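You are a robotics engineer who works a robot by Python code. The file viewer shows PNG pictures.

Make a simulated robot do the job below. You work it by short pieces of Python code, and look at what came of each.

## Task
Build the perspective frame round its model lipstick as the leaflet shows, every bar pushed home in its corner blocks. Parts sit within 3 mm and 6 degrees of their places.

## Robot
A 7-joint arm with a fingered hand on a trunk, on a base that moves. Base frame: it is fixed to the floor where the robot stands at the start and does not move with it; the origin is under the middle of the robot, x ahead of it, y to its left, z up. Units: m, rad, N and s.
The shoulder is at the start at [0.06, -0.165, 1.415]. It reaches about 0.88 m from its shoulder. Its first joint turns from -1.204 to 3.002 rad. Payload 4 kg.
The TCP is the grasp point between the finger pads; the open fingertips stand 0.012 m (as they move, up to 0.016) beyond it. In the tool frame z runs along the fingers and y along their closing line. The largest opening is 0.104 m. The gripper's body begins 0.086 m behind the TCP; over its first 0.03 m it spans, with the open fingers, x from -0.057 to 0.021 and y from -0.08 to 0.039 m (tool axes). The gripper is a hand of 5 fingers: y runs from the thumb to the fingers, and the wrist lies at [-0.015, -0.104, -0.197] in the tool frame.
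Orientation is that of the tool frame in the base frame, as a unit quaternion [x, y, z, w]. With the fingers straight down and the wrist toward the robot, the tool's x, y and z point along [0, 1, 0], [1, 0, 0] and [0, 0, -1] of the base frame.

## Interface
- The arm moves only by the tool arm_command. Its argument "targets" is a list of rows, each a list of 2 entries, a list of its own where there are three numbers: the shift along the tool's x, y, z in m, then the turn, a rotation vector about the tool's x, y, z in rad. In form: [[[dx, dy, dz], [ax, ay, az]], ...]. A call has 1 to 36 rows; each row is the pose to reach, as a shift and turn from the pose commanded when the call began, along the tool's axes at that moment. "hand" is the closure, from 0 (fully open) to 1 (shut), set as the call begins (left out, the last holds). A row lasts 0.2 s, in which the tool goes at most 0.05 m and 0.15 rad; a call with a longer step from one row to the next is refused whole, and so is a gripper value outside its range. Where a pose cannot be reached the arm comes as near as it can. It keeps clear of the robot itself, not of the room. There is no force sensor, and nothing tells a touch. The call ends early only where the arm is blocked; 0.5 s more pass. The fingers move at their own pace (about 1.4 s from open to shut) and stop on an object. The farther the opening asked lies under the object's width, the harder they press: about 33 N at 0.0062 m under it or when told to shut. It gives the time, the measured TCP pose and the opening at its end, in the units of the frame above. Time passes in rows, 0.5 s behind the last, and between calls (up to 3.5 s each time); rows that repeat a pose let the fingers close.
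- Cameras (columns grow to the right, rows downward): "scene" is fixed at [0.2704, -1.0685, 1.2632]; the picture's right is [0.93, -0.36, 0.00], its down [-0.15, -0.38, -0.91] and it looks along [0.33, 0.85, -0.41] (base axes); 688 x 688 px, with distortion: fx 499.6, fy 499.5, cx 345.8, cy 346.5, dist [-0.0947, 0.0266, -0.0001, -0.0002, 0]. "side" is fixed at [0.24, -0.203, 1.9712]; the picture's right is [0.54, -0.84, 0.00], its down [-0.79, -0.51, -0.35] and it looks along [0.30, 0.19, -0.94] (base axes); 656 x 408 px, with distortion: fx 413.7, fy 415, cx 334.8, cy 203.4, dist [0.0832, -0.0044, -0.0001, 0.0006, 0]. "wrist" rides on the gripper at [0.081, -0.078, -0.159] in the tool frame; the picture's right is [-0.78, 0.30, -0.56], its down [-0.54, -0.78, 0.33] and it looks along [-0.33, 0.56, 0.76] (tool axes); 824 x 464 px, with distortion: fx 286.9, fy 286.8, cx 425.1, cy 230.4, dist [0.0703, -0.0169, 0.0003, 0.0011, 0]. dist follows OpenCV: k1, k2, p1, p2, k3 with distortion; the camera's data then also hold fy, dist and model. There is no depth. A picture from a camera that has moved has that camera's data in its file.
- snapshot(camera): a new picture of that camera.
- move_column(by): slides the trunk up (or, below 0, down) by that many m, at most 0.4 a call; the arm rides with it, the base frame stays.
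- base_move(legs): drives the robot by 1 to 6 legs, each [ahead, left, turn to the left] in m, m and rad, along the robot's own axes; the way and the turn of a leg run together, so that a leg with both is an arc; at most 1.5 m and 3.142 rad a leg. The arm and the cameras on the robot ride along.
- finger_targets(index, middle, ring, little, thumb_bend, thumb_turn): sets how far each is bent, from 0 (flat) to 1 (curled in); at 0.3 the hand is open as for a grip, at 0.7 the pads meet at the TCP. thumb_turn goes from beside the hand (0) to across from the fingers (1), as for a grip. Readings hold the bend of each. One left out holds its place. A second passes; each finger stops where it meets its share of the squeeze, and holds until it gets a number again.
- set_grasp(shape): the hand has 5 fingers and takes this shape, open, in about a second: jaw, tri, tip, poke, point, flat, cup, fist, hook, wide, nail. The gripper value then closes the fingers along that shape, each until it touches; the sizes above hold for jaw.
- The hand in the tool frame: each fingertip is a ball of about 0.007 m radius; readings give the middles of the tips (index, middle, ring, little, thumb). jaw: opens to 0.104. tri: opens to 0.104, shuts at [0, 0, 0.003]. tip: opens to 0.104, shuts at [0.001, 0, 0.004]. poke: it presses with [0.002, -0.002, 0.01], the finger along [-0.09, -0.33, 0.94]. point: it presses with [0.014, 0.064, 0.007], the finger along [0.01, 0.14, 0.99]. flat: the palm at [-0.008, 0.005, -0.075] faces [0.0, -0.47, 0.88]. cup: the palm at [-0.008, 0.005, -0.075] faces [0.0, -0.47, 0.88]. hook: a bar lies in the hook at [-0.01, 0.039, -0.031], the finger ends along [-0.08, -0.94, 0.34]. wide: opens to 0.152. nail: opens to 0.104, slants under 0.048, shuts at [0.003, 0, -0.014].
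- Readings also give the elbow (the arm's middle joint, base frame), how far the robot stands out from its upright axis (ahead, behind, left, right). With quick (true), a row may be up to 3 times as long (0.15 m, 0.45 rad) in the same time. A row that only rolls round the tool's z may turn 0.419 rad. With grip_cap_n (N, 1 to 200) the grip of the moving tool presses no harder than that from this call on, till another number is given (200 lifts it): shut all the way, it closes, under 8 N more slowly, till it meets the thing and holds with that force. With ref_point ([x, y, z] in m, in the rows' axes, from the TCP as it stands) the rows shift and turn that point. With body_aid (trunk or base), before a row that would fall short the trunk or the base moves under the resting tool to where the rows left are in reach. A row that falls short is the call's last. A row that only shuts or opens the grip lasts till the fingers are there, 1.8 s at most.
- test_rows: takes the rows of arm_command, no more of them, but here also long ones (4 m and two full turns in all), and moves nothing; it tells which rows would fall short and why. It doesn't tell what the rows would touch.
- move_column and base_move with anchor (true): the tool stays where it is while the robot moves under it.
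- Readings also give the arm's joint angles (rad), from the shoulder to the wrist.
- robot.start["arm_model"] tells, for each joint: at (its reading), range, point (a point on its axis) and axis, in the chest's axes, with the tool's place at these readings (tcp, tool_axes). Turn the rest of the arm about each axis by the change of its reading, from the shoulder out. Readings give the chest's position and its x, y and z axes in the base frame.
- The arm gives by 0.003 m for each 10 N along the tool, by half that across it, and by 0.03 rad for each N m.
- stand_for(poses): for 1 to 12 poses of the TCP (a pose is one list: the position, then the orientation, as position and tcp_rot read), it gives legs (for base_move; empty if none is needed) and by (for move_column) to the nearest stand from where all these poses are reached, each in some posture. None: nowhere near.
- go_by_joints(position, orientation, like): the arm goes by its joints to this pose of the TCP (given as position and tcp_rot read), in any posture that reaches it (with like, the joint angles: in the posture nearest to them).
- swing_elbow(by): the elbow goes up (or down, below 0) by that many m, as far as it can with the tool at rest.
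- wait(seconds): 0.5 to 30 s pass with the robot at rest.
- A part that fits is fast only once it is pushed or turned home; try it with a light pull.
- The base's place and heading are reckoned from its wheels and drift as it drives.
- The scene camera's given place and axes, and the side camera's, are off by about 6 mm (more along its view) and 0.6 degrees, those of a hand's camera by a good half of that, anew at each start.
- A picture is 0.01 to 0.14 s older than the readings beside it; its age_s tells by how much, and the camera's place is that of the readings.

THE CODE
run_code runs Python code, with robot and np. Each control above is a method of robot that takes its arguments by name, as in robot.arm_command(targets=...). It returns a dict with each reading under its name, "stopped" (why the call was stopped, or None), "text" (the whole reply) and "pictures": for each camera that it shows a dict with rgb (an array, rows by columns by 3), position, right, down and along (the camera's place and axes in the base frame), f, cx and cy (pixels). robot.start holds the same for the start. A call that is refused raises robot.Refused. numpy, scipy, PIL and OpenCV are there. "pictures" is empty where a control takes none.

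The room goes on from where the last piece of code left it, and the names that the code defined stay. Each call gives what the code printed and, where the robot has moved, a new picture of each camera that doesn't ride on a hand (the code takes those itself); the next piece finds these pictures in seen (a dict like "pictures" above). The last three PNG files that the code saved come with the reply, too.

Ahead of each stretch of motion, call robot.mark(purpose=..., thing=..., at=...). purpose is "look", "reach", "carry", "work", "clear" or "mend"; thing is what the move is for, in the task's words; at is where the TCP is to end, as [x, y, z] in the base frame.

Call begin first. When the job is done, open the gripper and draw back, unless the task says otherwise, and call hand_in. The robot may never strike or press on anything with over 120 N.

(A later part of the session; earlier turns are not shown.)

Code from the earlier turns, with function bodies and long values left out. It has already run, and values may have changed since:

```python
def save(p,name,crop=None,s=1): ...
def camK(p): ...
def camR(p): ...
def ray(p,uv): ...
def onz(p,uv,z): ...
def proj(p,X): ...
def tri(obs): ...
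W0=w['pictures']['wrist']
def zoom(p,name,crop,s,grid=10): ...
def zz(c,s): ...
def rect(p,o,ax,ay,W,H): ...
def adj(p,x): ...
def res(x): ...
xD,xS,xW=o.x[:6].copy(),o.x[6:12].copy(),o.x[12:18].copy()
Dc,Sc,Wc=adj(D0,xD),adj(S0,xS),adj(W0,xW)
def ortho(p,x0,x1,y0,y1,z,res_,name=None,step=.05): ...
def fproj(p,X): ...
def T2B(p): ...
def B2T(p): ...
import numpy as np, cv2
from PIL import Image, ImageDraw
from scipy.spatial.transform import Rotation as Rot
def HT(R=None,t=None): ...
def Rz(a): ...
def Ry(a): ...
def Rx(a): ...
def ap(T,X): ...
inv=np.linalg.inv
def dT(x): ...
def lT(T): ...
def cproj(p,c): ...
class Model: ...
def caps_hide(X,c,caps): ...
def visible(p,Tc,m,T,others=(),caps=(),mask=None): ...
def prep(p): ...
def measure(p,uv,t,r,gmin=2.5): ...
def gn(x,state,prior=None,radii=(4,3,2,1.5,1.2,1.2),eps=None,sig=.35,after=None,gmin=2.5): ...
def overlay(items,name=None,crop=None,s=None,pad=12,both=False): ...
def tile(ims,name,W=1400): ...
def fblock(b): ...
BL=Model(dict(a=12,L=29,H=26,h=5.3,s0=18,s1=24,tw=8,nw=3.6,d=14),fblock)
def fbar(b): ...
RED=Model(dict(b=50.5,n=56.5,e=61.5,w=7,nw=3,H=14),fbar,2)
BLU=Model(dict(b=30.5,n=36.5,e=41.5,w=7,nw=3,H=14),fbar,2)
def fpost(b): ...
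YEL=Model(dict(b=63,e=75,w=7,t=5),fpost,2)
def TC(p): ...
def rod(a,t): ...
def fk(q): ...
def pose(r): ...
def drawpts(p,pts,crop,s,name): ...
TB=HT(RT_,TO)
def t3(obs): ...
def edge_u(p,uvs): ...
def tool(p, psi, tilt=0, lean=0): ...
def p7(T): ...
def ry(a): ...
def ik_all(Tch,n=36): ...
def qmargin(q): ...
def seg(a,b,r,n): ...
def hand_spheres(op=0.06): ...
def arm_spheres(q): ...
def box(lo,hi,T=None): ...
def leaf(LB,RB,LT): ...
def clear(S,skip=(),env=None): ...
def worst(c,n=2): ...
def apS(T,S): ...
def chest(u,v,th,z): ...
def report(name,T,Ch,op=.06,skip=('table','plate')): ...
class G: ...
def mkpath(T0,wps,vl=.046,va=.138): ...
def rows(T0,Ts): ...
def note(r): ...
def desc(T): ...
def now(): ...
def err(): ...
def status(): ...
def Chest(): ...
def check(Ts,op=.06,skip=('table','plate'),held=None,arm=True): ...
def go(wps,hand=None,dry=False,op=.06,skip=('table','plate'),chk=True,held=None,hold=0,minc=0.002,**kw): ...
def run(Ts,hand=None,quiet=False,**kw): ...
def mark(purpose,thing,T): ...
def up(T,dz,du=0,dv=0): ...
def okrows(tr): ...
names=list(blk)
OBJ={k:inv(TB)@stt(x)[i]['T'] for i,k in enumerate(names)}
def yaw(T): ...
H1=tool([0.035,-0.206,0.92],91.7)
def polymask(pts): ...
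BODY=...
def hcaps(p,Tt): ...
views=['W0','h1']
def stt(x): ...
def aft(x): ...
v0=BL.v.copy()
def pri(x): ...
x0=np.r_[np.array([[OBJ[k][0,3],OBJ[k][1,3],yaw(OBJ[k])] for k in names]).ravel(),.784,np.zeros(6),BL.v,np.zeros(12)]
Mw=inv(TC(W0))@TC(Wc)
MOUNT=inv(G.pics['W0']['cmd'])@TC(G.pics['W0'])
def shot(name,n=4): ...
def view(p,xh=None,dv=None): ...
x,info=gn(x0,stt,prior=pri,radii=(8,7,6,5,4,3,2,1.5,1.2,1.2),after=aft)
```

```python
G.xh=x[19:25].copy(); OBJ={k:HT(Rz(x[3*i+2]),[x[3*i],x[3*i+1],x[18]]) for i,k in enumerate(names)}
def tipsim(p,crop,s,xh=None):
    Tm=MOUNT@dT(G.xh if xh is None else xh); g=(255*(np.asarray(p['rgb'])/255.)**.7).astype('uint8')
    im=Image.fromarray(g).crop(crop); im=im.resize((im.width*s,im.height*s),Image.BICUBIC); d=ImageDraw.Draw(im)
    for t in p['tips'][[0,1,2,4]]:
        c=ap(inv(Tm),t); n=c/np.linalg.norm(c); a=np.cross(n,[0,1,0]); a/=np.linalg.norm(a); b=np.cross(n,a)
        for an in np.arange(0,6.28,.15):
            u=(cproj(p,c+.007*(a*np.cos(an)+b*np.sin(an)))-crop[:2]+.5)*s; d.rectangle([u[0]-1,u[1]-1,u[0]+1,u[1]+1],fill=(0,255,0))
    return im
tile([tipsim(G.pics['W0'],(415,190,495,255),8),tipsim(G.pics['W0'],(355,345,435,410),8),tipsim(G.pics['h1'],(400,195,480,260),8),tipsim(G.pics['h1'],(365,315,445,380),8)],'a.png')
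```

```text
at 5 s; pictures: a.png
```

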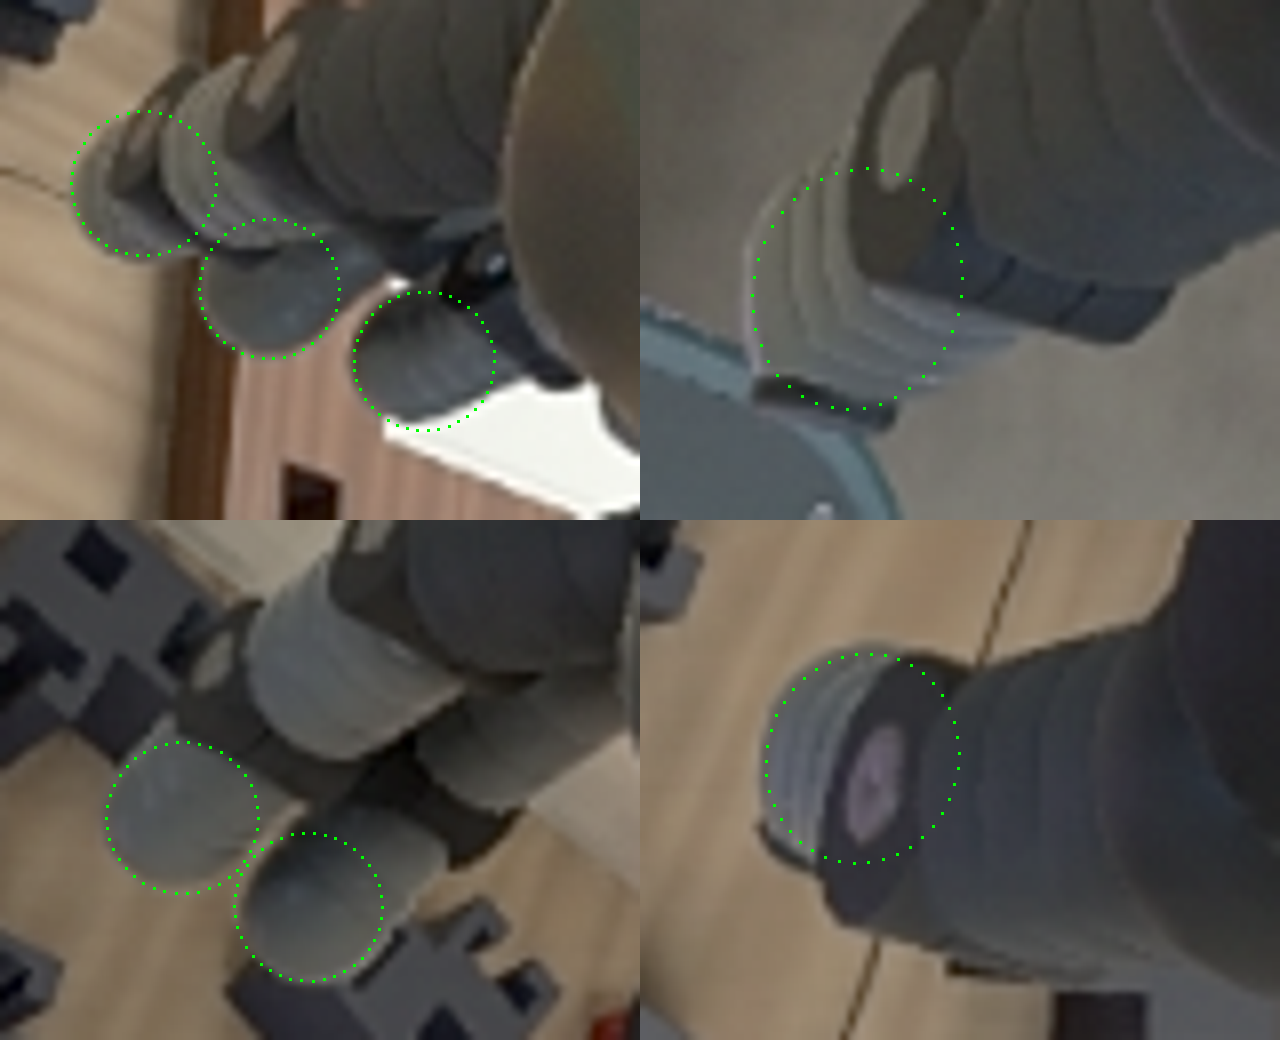

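```python
def grasp_block(Tb,typ,tilt=0,depth=.012,off=0.):
    gp={180:(.009,off),270:(off,.009),0:(.009,off),90:(off,.009)}[typ]
    T=tool(ap(Tb,[gp[0],gp[1],-depth]),yaw(Tb)+typ,tilt); return T@HT(None,[0,0,-.004])
Tg=grasp_block(OBJ['b4'],180); print(desc(Tg))
mark('reach','corner block',Tg)
go([(up(Tg,.04),.02,1),(Tg,0,.35)])
p=shot('g1'); print(desc(view(p)[0])); save(p,'a.png',(250,130,600,430),3.5)
```

```text
[ 0.0358 -0.2082  0.7771] psi 91.5 tilt -0.0 lean -0.0
  rows 7 hand [('holder', 0.084), ('wood', 0.123), ('cup', 0.164)] arm [('holder', 0.122), ('wood', 0.147)] qmargin 0.16 D 0.548..0.630 qend [ 0.6 -0.2 -1.7  0.7  1.3 -0.6 -1. ]
t7.5 [ 0.0365 -0.209   0.7753] psi 91.4 tilt -0.1 lean 0.2 | err mm [ 0.7 -0.8 -1.8] deg [-0.22  0.13 -0.18] | w 0.0634 q [ 0.57 -0.24 -1.59  0.73  1.29 -0.6  -1.  ] elb [-0.1  -0.54  1.14] zc 1.415 
[ 0.0346 -0.2079  0.7753] psi 91.5 tilt -0.1 lean 0.2
at 8 s; pictures: scene, side, a.png
```

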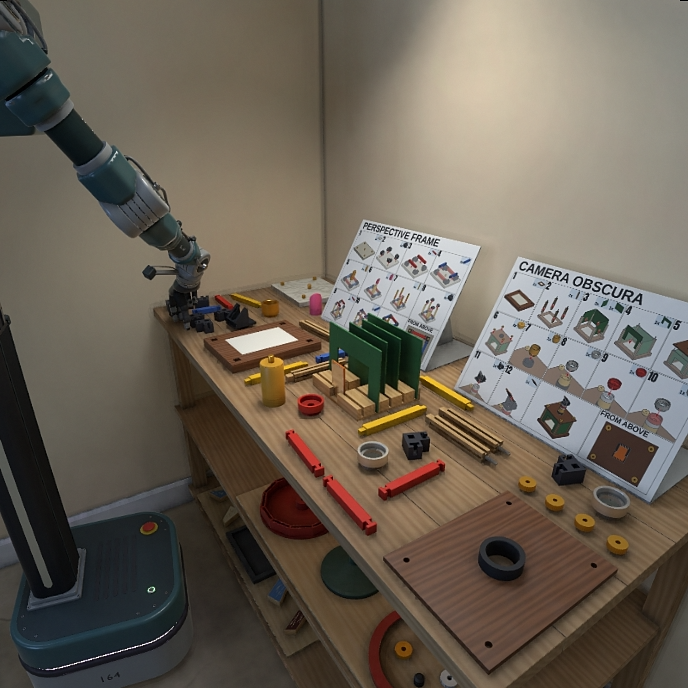

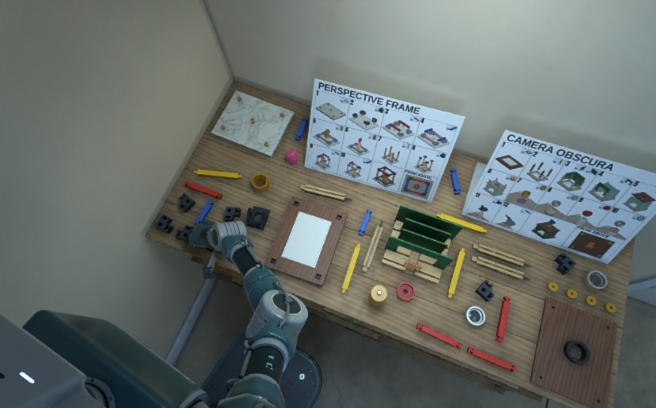

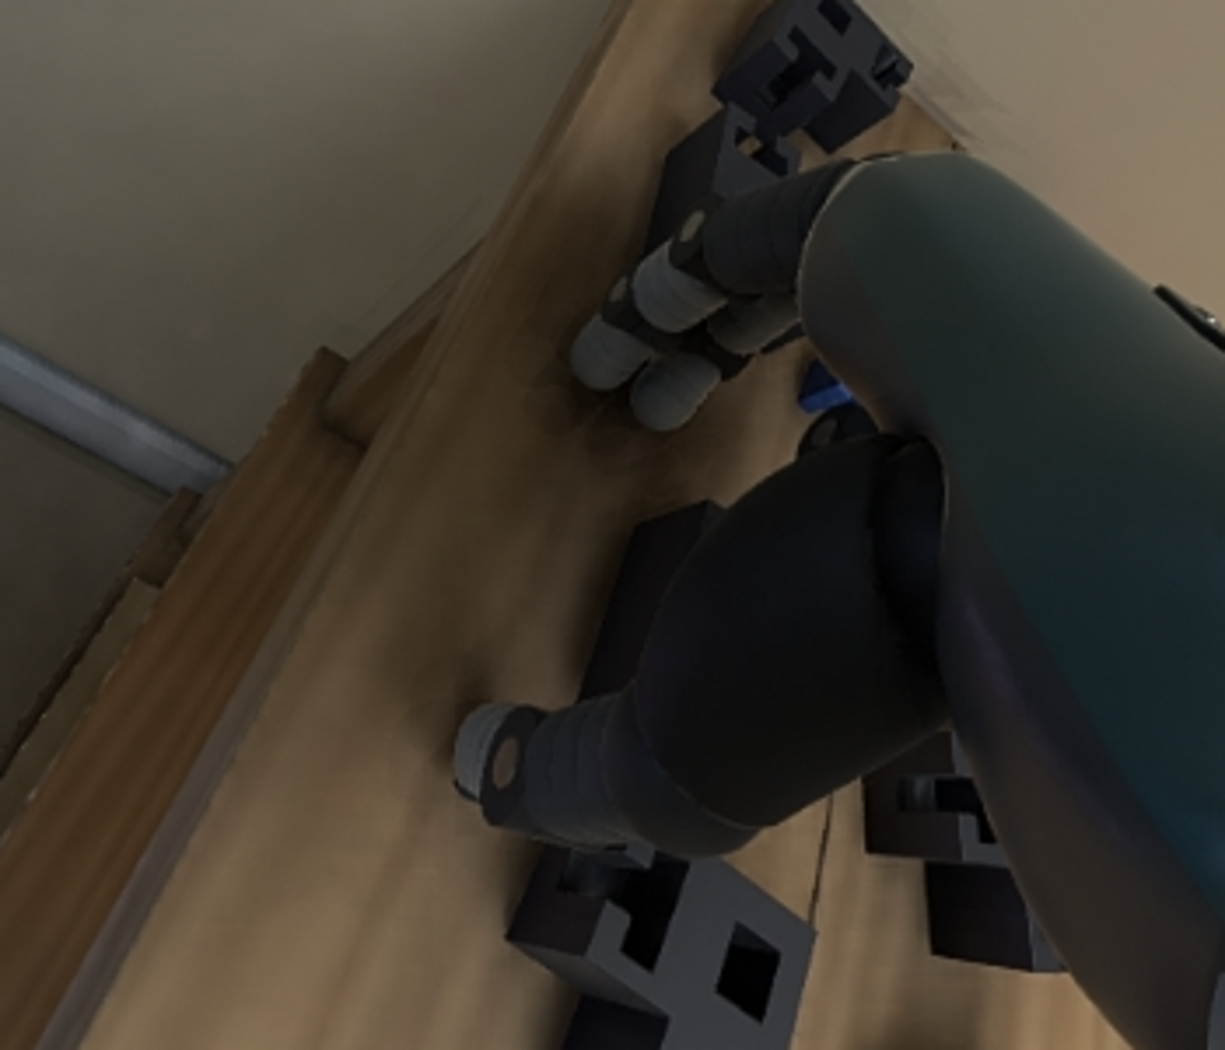

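```python
p=G.pics['g1']; Tt,Tc=view(p)
overlay([dict(p=p,Tc=Tc,m=BL,T=T) for T in OBJ.values()],'a.png',crop=(300,120,600,460),s=3)
print(G.r['fingertips'])
tile([zoom(seen['scene'],'b.png',(150,260,270,350),6,0),zoom(seen['side'],'b.png',(150,180,270,280),5,0)],'b.png')
```

```text
[[0.0081, 0.0387, 0.0037], [-0.0074, 0.0386, 0.004], [-0.0251, -0.0071, -0.0546], [-0.0371, -0.0081, -0.0617], [0.0005, -0.0407, 0.0033]]
at 8 s; pictures: a.png, b.png
```

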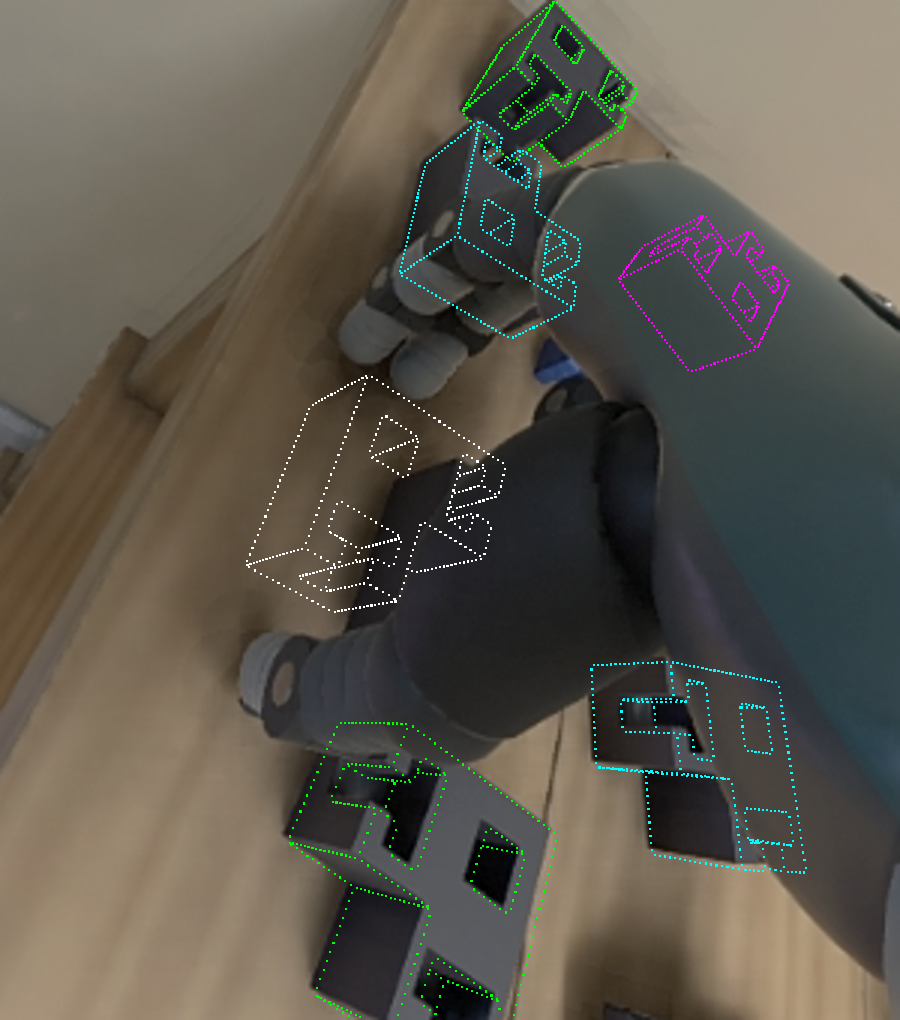

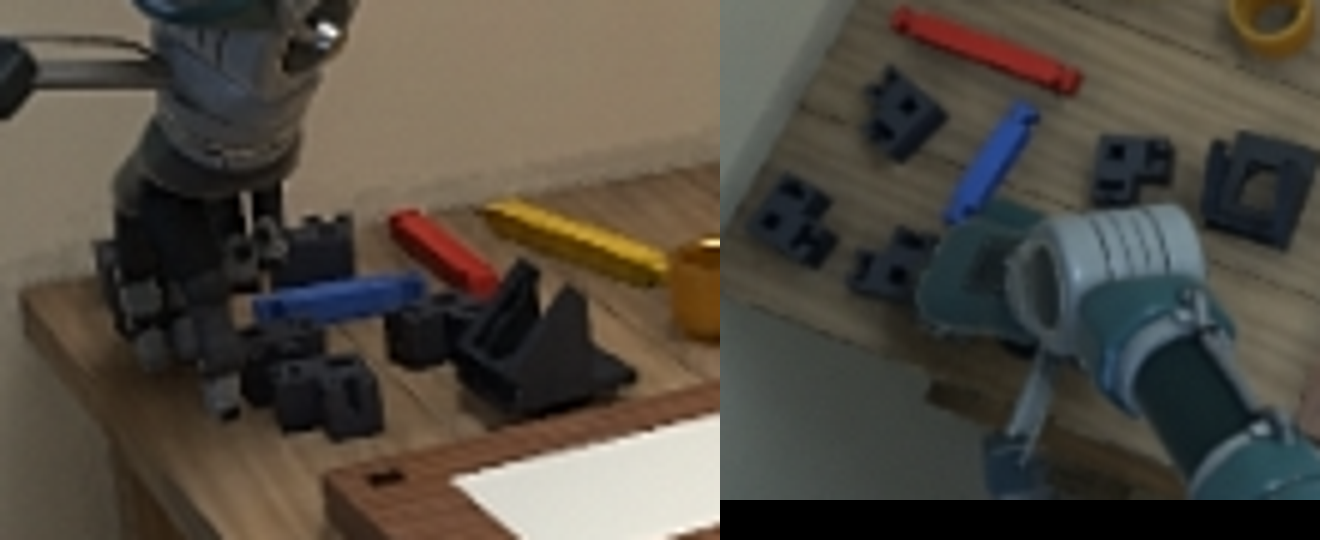

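```python
Ts=mkpath(H1,[(up(Tg,.04),.02,1),(Tg,0,.35)])
print(np.array([T[:3,3] for T in Ts]))
S1=adj(seen['scene'],xS)
best=[]
for du in np.arange(.015,.045,.003):
  for dv in np.arange(-.025,.006,.003):
    T=up(OBJ['b4'],0,du,dv); sc=0
    for pp,Tc_,cp,mk in((p,Tc,hcaps(p,Tt),BODY),(S1,inv(TB)@TC(S1),hcaps(p,Tt),None)):
        S,uv,t=visible(pp,Tc_,BL,T,[(BL,OBJ['b5'])],cp,mk)
        if len(S)<5: continue
        q,n,w_=measure(pp,uv,t,1.5); sc+=(w_*np.exp(-((q-uv)**2).sum(1)/.8)).mean()
    best.append((sc,du,dv))
best.sort(reverse=True); print(np.array(best[:5]))
T=up(OBJ['b4'],0,*best[0][1:])
tile([overlay([dict(p=p,Tc=Tc,m=BL,T=T)],s=5,both=True),overlay([dict(p=S1,Tc=inv(TB)@TC(S1),m=BL,T=t_) for t_ in (T,OBJ['b5'])],s=10,both=True)],'a.png')
```

```text
[[ 0.0351 -0.2063  0.9064]
 [ 0.0353 -0.2069  0.8762]
 [ 0.0356 -0.2077  0.8405]
 [ 0.0358 -0.2081  0.8178]
 [ 0.0358 -0.2082  0.8025]
 [ 0.0358 -0.2082  0.7872]
 [ 0.0358 -0.2082  0.7771]]
[[ 0.491   0.024  -0.01  ]
 [ 0.4451  0.024  -0.013 ]
 [ 0.4438  0.027  -0.01  ]
 [ 0.4409  0.027  -0.013 ]
 [ 0.4367  0.027  -0.007 ]]
at 8 s; pictures: a.png
```

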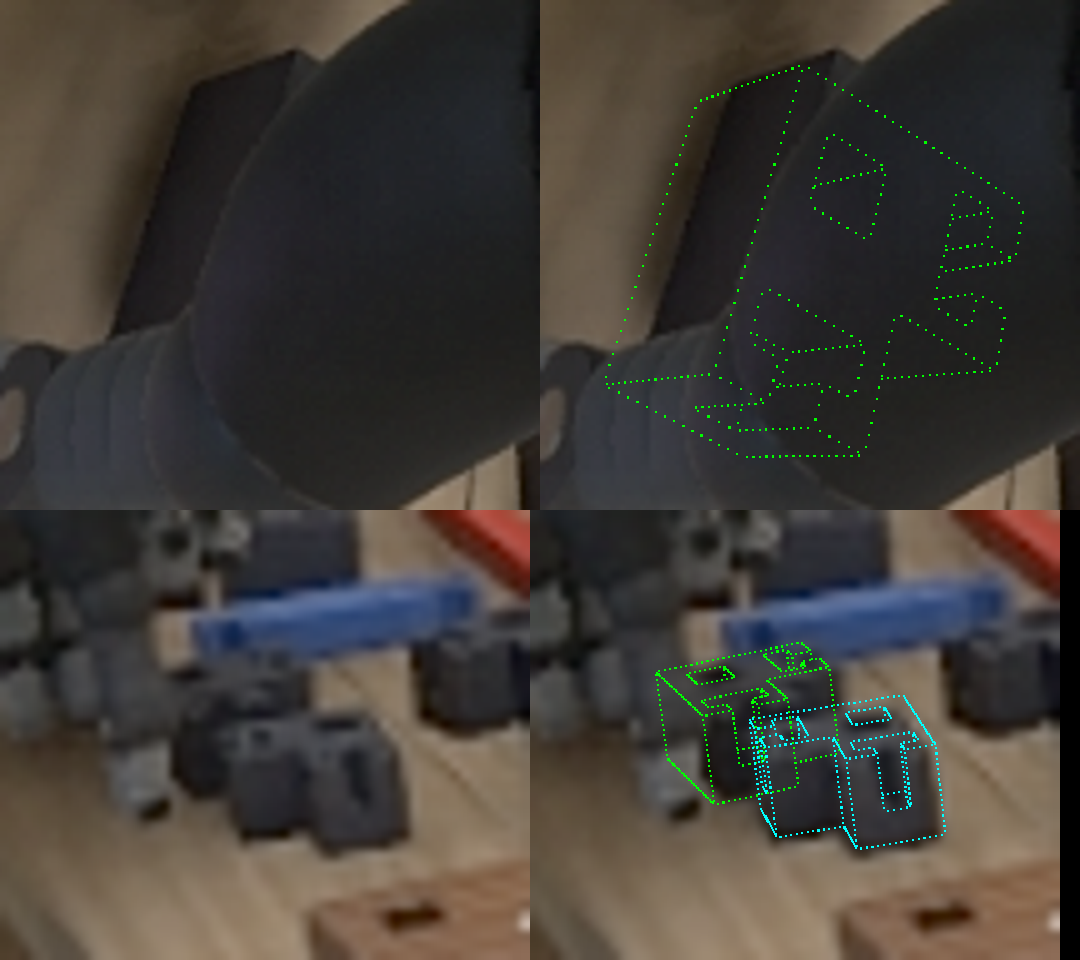

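```python
views=['W0','h1','g1']; b4old=OBJ['b4'].copy()
def stt(x):
    out=[]; Ts=[HT(Rz(x[3*i+2]),[x[3*i],x[3*i+1],x[18]]) for i in range(6)]
    for j,vn in enumerate(views):
        p=G.pics[vn]; Tt,Tc=view(p,x[19:25],x[34+6*j:40+6*j]); cp=hcaps(p,Tt)
        out+=[dict(p=p,Tc=Tc,m=BL,v=x[25:34],T=T,caps=cp,mask=BODY,others=[(BL,t) for t in Ts if t is not T]) for i,T in enumerate(Ts) if not(vn=='g1' and i==3)]
    return out
x3,info=gn(np.r_[x,np.zeros(6)],stt,prior=pri,radii=(4,3,2,1.5,1.2,1.2),after=aft)
print(BL.par(),{k:v for k,v in info.items() if k!='sd'}); print('z',x3[18],'xh',x3[19:25],'dv',x3[34:].reshape(-1,6)); print(info['sd'][18:25])
G.xh=x3[19:25].copy(); OBJ={k:HT(Rz(x3[3*i+2]),[x3[3*i],x3[3*i+1],x3[18]]) for i,k in enumerate(names)}
Tt,Tc=view(p,None,x3[46:52])
def st1(y): return [dict(p=p,Tc=Tc,m=BL,T=HT(Rz(y[2]),[y[0],y[1],x3[18]]),caps=hcaps(p,Tt),mask=BODY)]
y,info=gn([OBJ['b4'][0,3]+.027,OBJ['b4'][1,3]-.006,-88.5],st1,radii=(4,3,2,1.5,1.2)); print(y,info,OBJ['b4'][:3,3],OBJ['b5'][:3,3])
overlay(st1(y)+[dict(p=p,Tc=Tc,m=BL,T=OBJ['b5'])],'a.png',s=3,both=True)
```

```text
{'a': np.float64(11.89), 'L': np.float64(29.9), 'H': np.float64(25.74), 'h': np.float64(5.29), 's0': np.float64(17.61), 's1': np.float64(24.53), 'tw': np.float64(8.47), 'nw': np.float64(3.6), 'd': np.float64(16.13)} {'n': 4604, 'N': 5058, 'inl': 4175, 'med': 0.126}
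z 0.7837507101770664 xh [0.002  0.0025 0.0007 0.0023 0.002  0.0022] dv [[-0.     -0.      0.     -0.0005  0.0002 -0.0004]
 [ 0.0006  0.0003  0.     -0.0005  0.0005 -0.0001]
 [-0.0006 -0.0003 -0.      0.0004 -0.0004  0.0006]]
[0.0031 0.0018 0.0012 0.0023 0.0029 0.0021 0.0039]
[   0.0631   -0.2061 -101.8619] {'n': 42, 'N': 73, 'inl': 33, 'med': 0.098, 'sd': array([0.0002, 0.0002, 0.8623])} [ 0.0353 -0.1993  0.7838] [ 0.0867 -0.264   0.7838]
at 8 s; pictures: a.png
```

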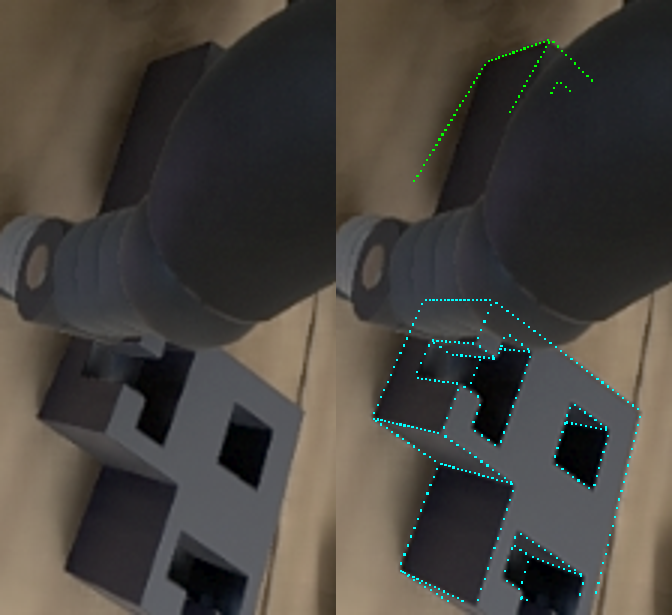

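```python
def camT(p,Tc):
    q=dict(p); q['position']=Tc[:3,3]; q['right'],q['down'],q['along']=Tc[:3,:3].T; return q
pc=camT(p,Tc); ZT=0.758
a=onz(pc,(451.8,272.6),ZT+.0258); b=onz(pc,(431.5,278.9),ZT); c=onz(pc,(414.6,330.1),ZT); print(a,b,c,np.degrees(np.arctan2(*(c-b)[1::-1])))
y0=np.degrees(np.arctan2(*(c-b)[1::-1])); h=b+Rz(y0)@[.012,.012,0]
y,info=gn([h[0],h[1],y0],st1,radii=(1.5,1.2,1.2)); print(y,info)
OBJ['b4']=st1(y)[0]['T']
# plan view
def plan(items,name,u0,u1,v0,v1,s=4000,spheres=None,zmax=.80):
    im=Image.new('RGB',(int((v1-v0)*s),int((u1-u0)*s)),(200,170,120)); d=ImageDraw.Draw(im); f=lambda X:((v1-X[1])*s,(u1-X[0])*s)
    for m,T,c in items:
        for bx in m.boxes: d.polygon([f(ap(T,[bx[i,0],bx[j,1],bx[1,2]])) for i,j in((0,0),(0,1),(1,1),(1,0))],fill=c if bx[1,2]>-1e-4 else (0,0,0))
    for sp in ([] if spheres is None else spheres):
        if sp[2]-sp[3]<zmax: x,y=f(sp); r=sp[3]*s; d.ellipse([x-r,y-r,x+r,y+r],outline=(255,0,0))
    im.save(name); return im
OBJ['B1']=HT(Rz(-5),[.125,-.136,.772])
tile([overlay(st1(y),s=4,both=True),plan([(BL,OBJ[k],(70,70,70)) for k in names]+[(BLU,OBJ['B1'],(0,0,255))],'a.png',0,.2,-.32,0,2500,apS(Tt,hand_spheres(.063)),.785)],'a.png')
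```

```text
[ 0.0531 -0.1933  0.7838] [ 0.0536 -0.192   0.758 ] [ 0.0543 -0.2318  0.758 ] -89.06048144467549
[  0.0653  -0.2044 -89.2614] {'n': 42, 'N': 60, 'inl': 41, 'med': 0.074, 'sd': array([0.0002, 0.0002, 1.531 ])}
at 8 s; pictures: a.png
```

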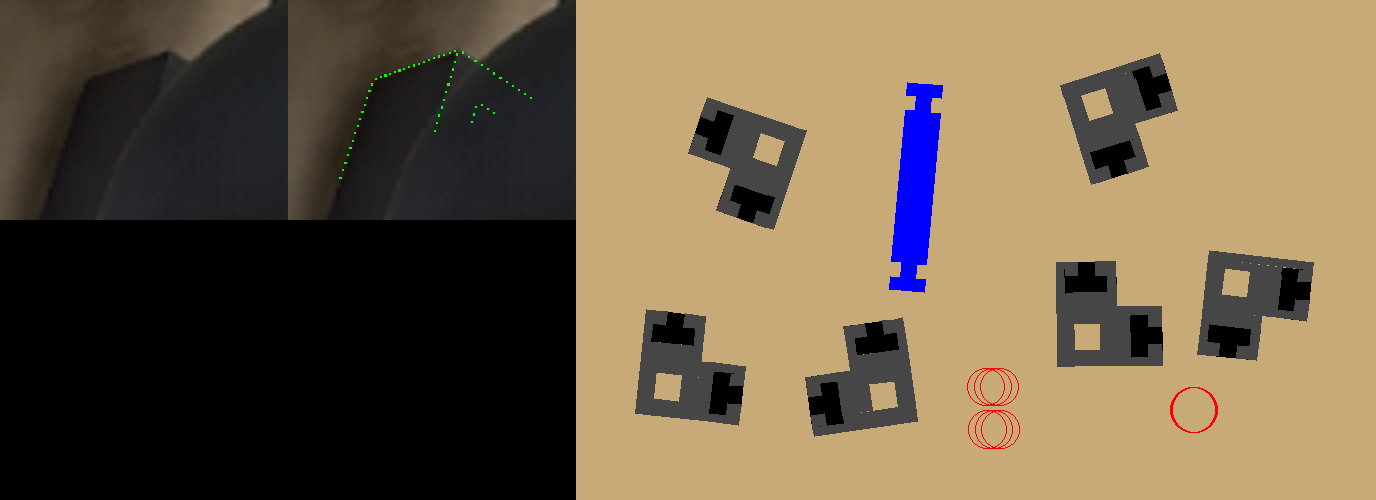

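```python
def stance():
    C=Chest(); return C[0,3],C[1,3],yaw(C)
def resync(r):
    G.r=r; G.cmd=pose(r); note(r)
def drive(u,v,th,anchor=False,dry=False):
    u0,v0,t0=stance(); d=Rz(-t0)[:2,:2]@[u-u0,v-v0]; ph=np.radians(th-t0)
    V=np.eye(2) if abs(ph)<1e-4 else np.array([[np.sin(ph),-(1-np.cos(ph))],[1-np.cos(ph),np.sin(ph)]])/ph
    a=np.linalg.solve(V,d); leg=[float(a[0]),float(a[1]),float(ph)]; print('leg',np.round(leg,3))
    if dry: return
    r=robot.base_move(legs=[leg],anchor=anchor); resync(r); print('stance',np.round(stance(),3),r['robot x, y, heading']); status()
    if r['stopped']: print(r['text'])
    return r
Tg=grasp_block(OBJ['b4'],90); print(desc(Tg),stance())
Hv=up(Tg,.085)
mark('mend','corner block',Tg)
go([(up(now(),.05),.025,.8),(Hv,0,1)])
shot('h2')
drive(-.258,-.31,58,anchor=True)
p=shot('h3'); save(p,'a.png',s=1.3)
```

```text
[ 0.0743 -0.2043  0.7758] psi 0.7 tilt -0.0 lean -0.0 (np.float64(-0.3169903096040657), np.float64(-0.42748416768006564), np.float64(-11.50000515661594))
  rows 15 hand [('holder', 0.058), ('wallL', 0.114), ('wood', 0.126)] arm [('holder', 0.135), ('wood', 0.161)] qmargin 0.11 D 0.562..0.620 qend [ 0.4 -0.3 -1.4  1.1 -0.3 -1.2  1.3]
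t11.3 [ 0.0751 -0.2038  0.8599] psi 0.7 tilt 0.1 lean 0.1 | err mm [ 0.8  0.5 -0.9] deg [-0.07  0.09 -0.06] | w 0.0634 q [ 0.59 -0.3  -1.73  1.09 -0.02 -1.27  1.56] elb [-0.1  -0.52  1.15] zc 1.413 
leg [0.107 0.09  1.213]
stance [-0.254 -0.311 59.31 ] [0.0358, 0.1317, 1.235]
t21.4 [ 0.0737 -0.1942  0.8601] psi 2.1 tilt 0.1 lean 0.1 | err mm [0. 0. 0.] deg [0. 0. 0.] | w 0.0634 q [ 0.25  0.92 -1.42  2.03 -0.07 -1.64  2.39] elb [ 0.17 -0.42  1.2 ] zc 1.414
at 21 s; pictures: scene, side, a.png
```

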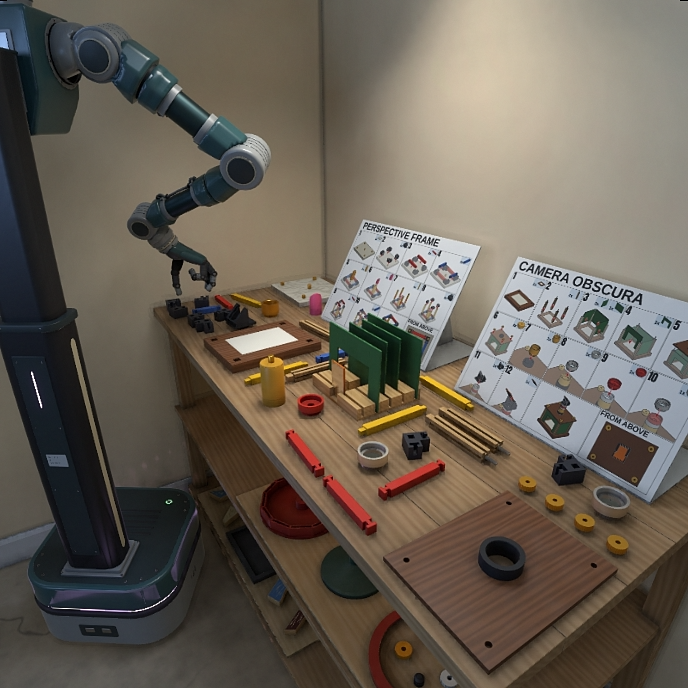

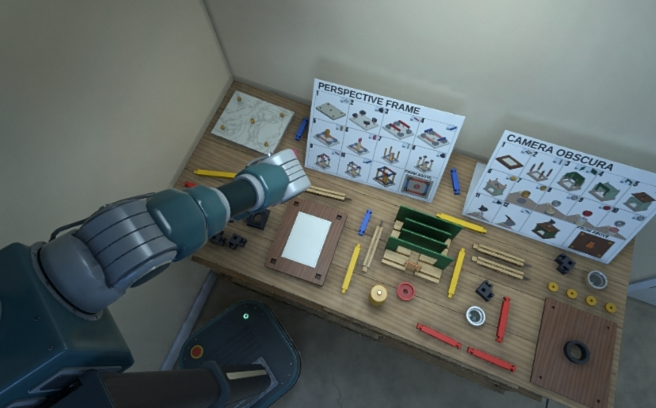

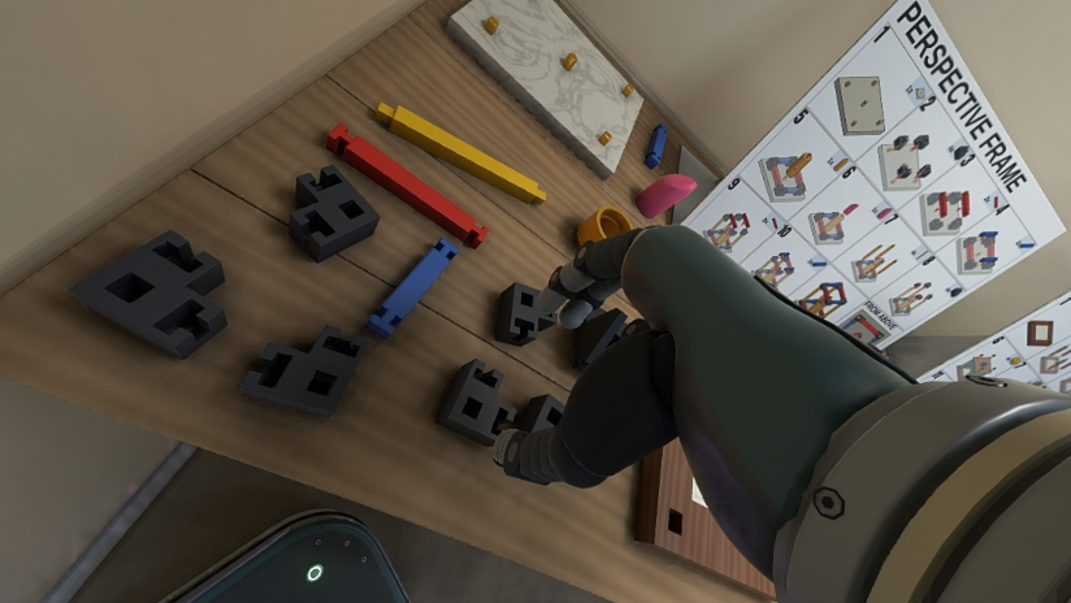

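```python
p=G.pics['h3']
tile([zoom(p,'a.png',(335,0,545,175),4,0),zoom(p,'a.png',(240,70,430,195),3,0),zoom(p,'a.png',(570,40,710,200),5,0)],'a.png',1420)
```

```text
at 21 s; pictures: a.png
```

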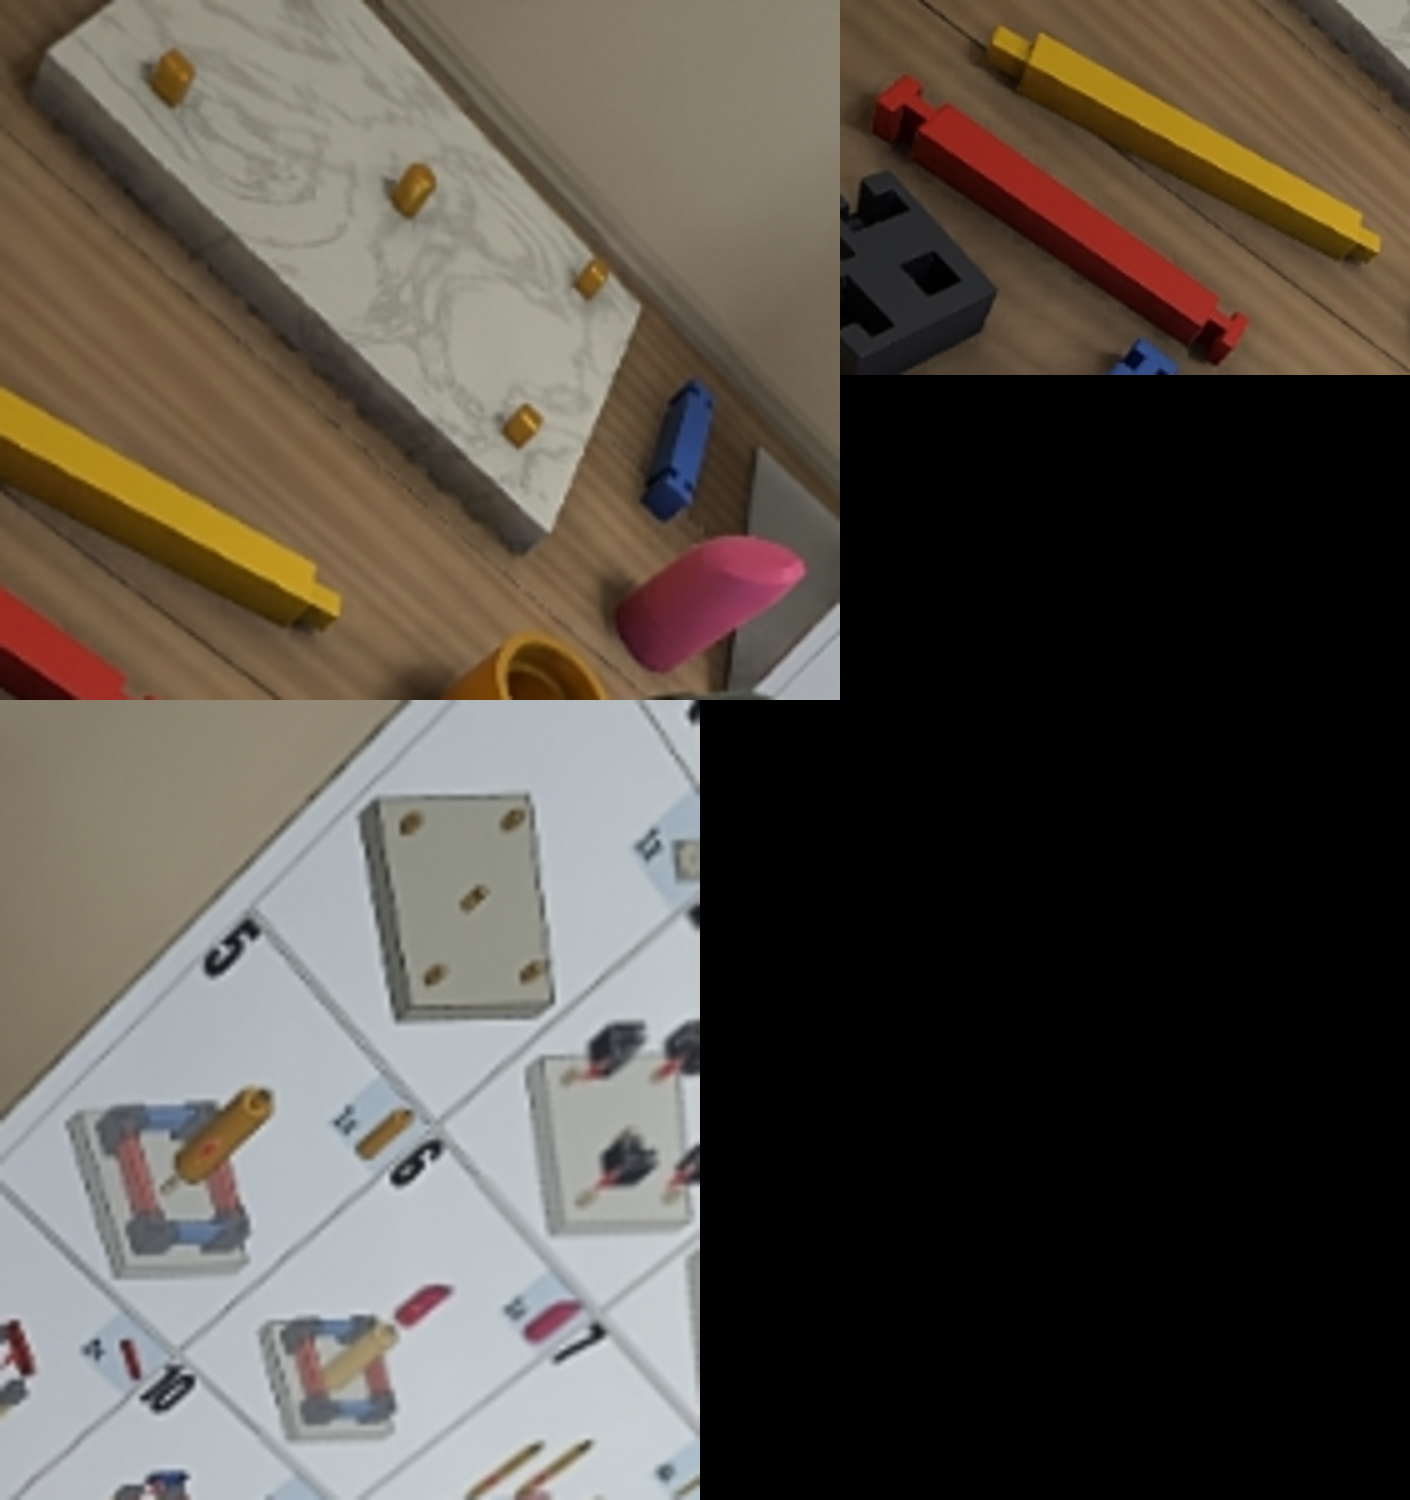

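```python
def fplate(b):
    add=[(-b.X,b.X,-b.Y,b.Y,-b.H,b.o)]+[(sx*b.px-b.w,sx*b.px+b.w,sy*b.py-b.w,sy*b.py+b.w,b.o,b.ph) for sx in(1,-1) for sy in(1,-1)]
    return add,[],[(b.r,b.o,b.ch)]
PL=Model(dict(X=90,Y=110,H=14,px=60,py=80,w=4.8,ph=11,r=5,ch=16),fplate,2)
src4=r'''
def mod(k): return PL if k=='plate' else {'b':BL,'R':RED,'B':BLU,'Y':YEL,'c':CASE,'t':TIP}[k[0]]
def lying(k,x,y,a,zt,v):
    m=mod(k)
    if m is YEL: return HT(Rz(a)@Ry(90),[x,y,zt+v[m.names.index('w')]/1000])
    return HT(Rz(a),[x,y,zt+v[m.names.index('H')]/1000])
def oyaw(k,T): return np.degrees(np.arctan2(T[1,2],T[0,2])) if k[0]=='Y' else yaw(T)
def scenefit(vs,free,dims=(),hand=False,stances=(),ztfree=False,radii=(3,2,1.5,1.2,1.2),dsd=1.,show=True,dvs=(.0005,.0015),ssd=(.01,1.)):
    """vs: {view:[objects]}; stances: lists of views that share one base offset"""
    ix={};x0=[];sd=[]
    def reg(k,v,s): ix[k]=slice(len(x0),len(x0)+len(v)); x0.extend(v); sd.extend(s)
    for k in free: reg(k,[OBJ[k][0,3],OBJ[k][1,3],oyaw(k,OBJ[k])],[.03,.03,20])
    for m in dims: reg(id(m),m.v,[dsd]*len(m.v))
    if hand: reg('xh',G.xh,[.003]*3+[.005]*3)
    if ztfree: reg('zt',[G.zt],[.005])
    for i,s in enumerate(stances): reg(('s',i),[0,0,0],[ssd[0],ssd[0],ssd[1]])
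    for v in vs: reg(('v',v),np.zeros(6),[dvs[0]]*3+[dvs[1]]*3)
    x0=np.array(x0,float);sd=np.array(sd,float);mu=x0.copy()
    if hand: mu[ix['xh']]=0
    def soff(x,i):
        s=x[ix[('s',i)]]; c=view(G.pics[stances[i][0]])[0][:3,3]*[1,1,0]; return HT(None,c+[s[0],s[1],0])@HT(Rz(s[2]))@HT(None,-c)
    def mv(x,m): return x[ix[id(m)]] if id(m) in ix else m.v
    def objs(x):
        O=dict(OBJ); zt=x[ix['zt']][0] if ztfree else G.zt
        for k in free: O[k]=lying(k,*x[ix[k]],zt,mv(x,mod(k)))
        return O
    def state(x):
        O=objs(x); out=[]
        for v,ks in vs.items():
            p=G.pics[v]; Tt,Tc=view(p,x[ix['xh']] if hand else None,x[ix[('v',v)]])
            for i,s in enumerate(stances):
                if v in s: D=soff(x,i); Tt,Tc=D@Tt,D@Tc
            cp=hcaps(p,Tt)
            out+=[dict(p=p,Tc=Tc,m=mod(k),v=mv(x,mod(k)),T=O[k],caps=cp,mask=BODY,others=[(mod(j),O[j]) for j in ks if j!=k],k=k) for k in ks]
        return out
    def aft(x):
        for m in dims: m.v=x[ix[id(m)]].copy(); m.build()
    x,info=gn(x0,state,prior=lambda x:(x-mu)/sd,radii=radii,after=aft); st=state(x); O=objs(x)
    for k in free: OBJ[k]=O[k]
    if hand: G.xh=x[ix['xh']].copy()
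    if ztfree: G.zt=x[ix['zt']][0]
    Ds=[soff(x,i) for i in range(len(stances))]
    for i,s in enumerate(stances):
        for v in s: G.pics[v]['TB']=G.pics[v]['TB']@inv(Ds[i])
    if show:
        print({k:v for k,v in info.items() if k!='sd'})
        for k in ix:
            if isinstance(k,int): m=[m for m in dims if id(m)==k][0]; print('  ',{a:float(b) for a,b in m.par().items()})
            elif k[0]=='v': print('  ',k[1],np.round(x[ix[k]]*1000,1),end='')
            else: print('  ',k,np.round(x[ix[k]],4),np.round(info['sd'][ix[k]],4) if k in('xh','zt') else '')
        print()
    return st,Ds
def sub(st,v): return [s for s in st if s['p']['name']==v]
'''
open('fit.py','w').write(src4); CASE=TIP=None; exec(src4)
G.zt=0.758
OBJ['b4o']=b4old
OBJ['R1']=lying('R1',.1925,-.099,-90,G.zt,RED.v); OBJ['B1']=lying('B1',.1265,-.137,-5,G.zt,BLU.v); OBJ['Y1']=lying('Y1',.257,-.118,-76,G.zt,YEL.v); OBJ['B2']=lying('B2',.507,-.301,1,G.zt,BLU.v)
OBJ['plate']=lying('plate',.471,-.139,-1.9,G.zt,PL.v)
p=G.pics['h2']; Tt,Tc=view(p)
overlay([dict(p=p,Tc=Tc,m=mod(k),T=T,caps=hcaps(p,Tt),mask=BODY) for k,T in OBJ.items() if k!='b4o'],'a.png',s=3)
```

```text
at 21 s; pictures: a.png
```

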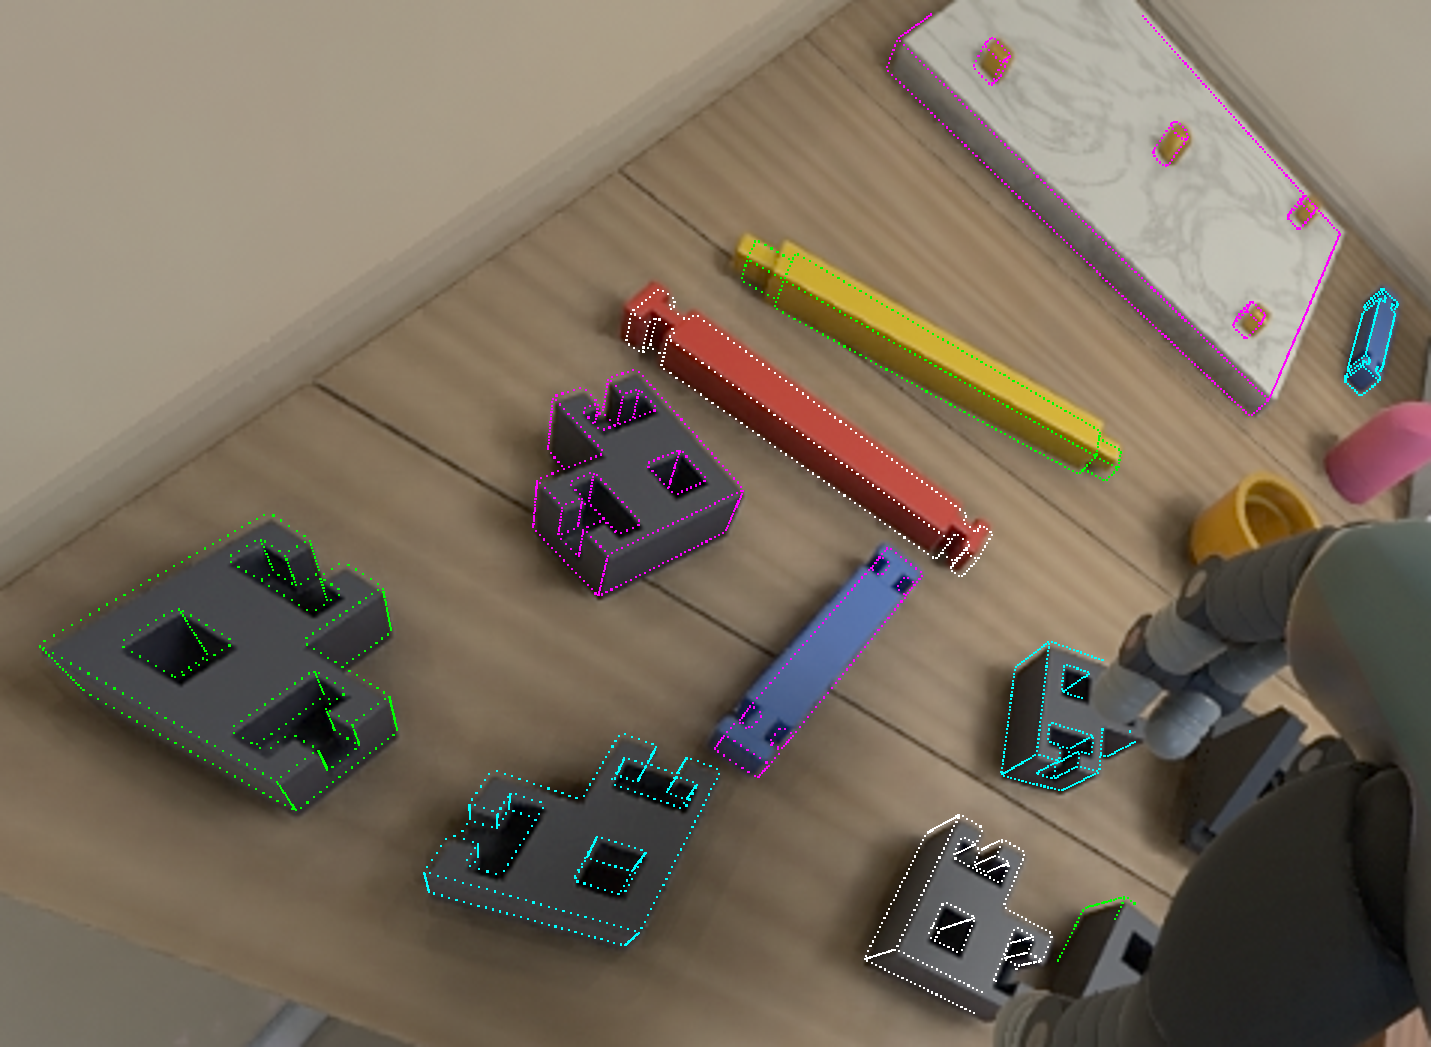

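```python
OBJ['Y1']=up(OBJ['Y1'],0,.003,.001)
old=['b1','b2','b3','b4o','b5','b6']; new=['b1','b2','b3','b4','b5','b6']; bars=['R1','B1','Y1','B2','plate']
G.pics['W0']['TB']=TB.copy()
st,_=scenefit({'W0':old+bars,'h2':new+bars},bars,radii=(4,3,2,1.5),show=False)
st,_=scenefit({'W0':old+bars,'h1':old[:5]+['B1'],'g1':['b1','b2','b5','b6'],'h2':new+bars},old+['b4']+bars,dims=[BL,RED,BLU,YEL,PL],hand=True,ztfree=True,radii=(2.5,2,1.5,1.2,1.2))
# drift: start from the pose of h2 (tool was anchored)
p=G.pics['h3']; D=view(G.pics['h2'])[0]@inv(view(p)[0]); print(lT(D))
for f in (0,.5,1):
    p['TB']=TB@inv(dT(lT(D)*f*np.array([1,1,0,0,0,1]))); Tt,Tc=view(p); s=0
    for k in new+bars:
        S,uv,t=visible(p,Tc,mod(k),OBJ[k],(),hcaps(p,Tt),BODY)
        if len(S): q,n,w_=measure(p,uv,t,2); s+=(w_*np.exp(-((q-uv)**2).sum(1))).sum()
    print(f,s)
p['TB']=TB.copy()
st,Ds=scenefit({'h3':new+bars},[],stances=[['h3']],radii=(10,8,6,5,4,3,2,1.5,1.2,1.2))
overlay(st,'a.png',s=2)
```

```text
{'n': 9199, 'N': 10045, 'inl': 8279, 'med': 0.123}
   b1 [  0.0451  -0.0373 -96.5894] 
   b2 [ 0.0414 -0.1234  8.128 ] 
   b3 [ 0.1399 -0.0778 71.1585] 
   b4o [  0.0348  -0.1993 -88.612 ] 
   b5 [  0.0859  -0.2639 173.2283] 
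   b6 [   0.1572   -0.2089 -162.5145] 
   b4 [  0.0646  -0.2044 -89.2702] 
   R1 [  0.1939  -0.0967 -89.6582] 
   B1 [ 0.1268 -0.1349 -5.7601] 
   Y1 [  0.2588  -0.1154 -75.224 ] 
   B2 [ 0.5085 -0.3003  0.5027] 
   plate [ 0.469  -0.1413 -1.7638] 
   {'a': 11.84, 'L': 29.8, 'H': 25.73, 'h': 5.29, 's0': 17.55, 's1': 24.47, 'tw': 8.46, 'nw': 3.56, 'd': 16.18}
   {'b': 49.51, 'n': 56.33, 'e': 61.62, 'w': 7.58, 'nw': 2.7, 'H': 14.92}
   {'b': 29.2, 'n': 36.5, 'e': 41.49, 'w': 7.62, 'nw': 2.77, 'H': 15.19}
   {'b': 64.7, 'e': 76.18, 'w': 7.77, 't': 4.42}
   {'X': 89.99, 'Y': 109.45, 'H': 17.63, 'px': 59.49, 'py': 79.6, 'w': 4.98, 'ph': 9.94, 'r': 5.67, 'ch': 14.27}
   xh [0.0019 0.0019 0.001  0.0011 0.0023 0.0048] [0.0015 0.001  0.002  0.0021 0.0014 0.0027]
   zt [0.7585] [0.0026]
   W0 [-0.3 -0.2  0.3  0.6  0.3 -0.5]   h1 [ 0.6  0.3  0.3 -0.7 -0.2  0.3]   g1 [-0.6 -0.3 -0.2  0.  -0.5  0.7]   h2 [ 0.3  0.3 -0.4 -0.3  0.7 -0.2]
[ 0.0057 -0.0112 -0.0003 -0.0025  0.0002 -0.0262]
0 380.41166581060077
0.5 415.16347116297413
1 695.5482459437387
{'n': 1028, 'N': 3428, 'inl': 538, 'med': 0.464}
   ('s', 0) [-0.0018  0.0008 -0.7221] 
   h3 [ 0.  -0.  -2.7 -2.5  3.8  0.1]
at 21 s; pictures: a.png
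```

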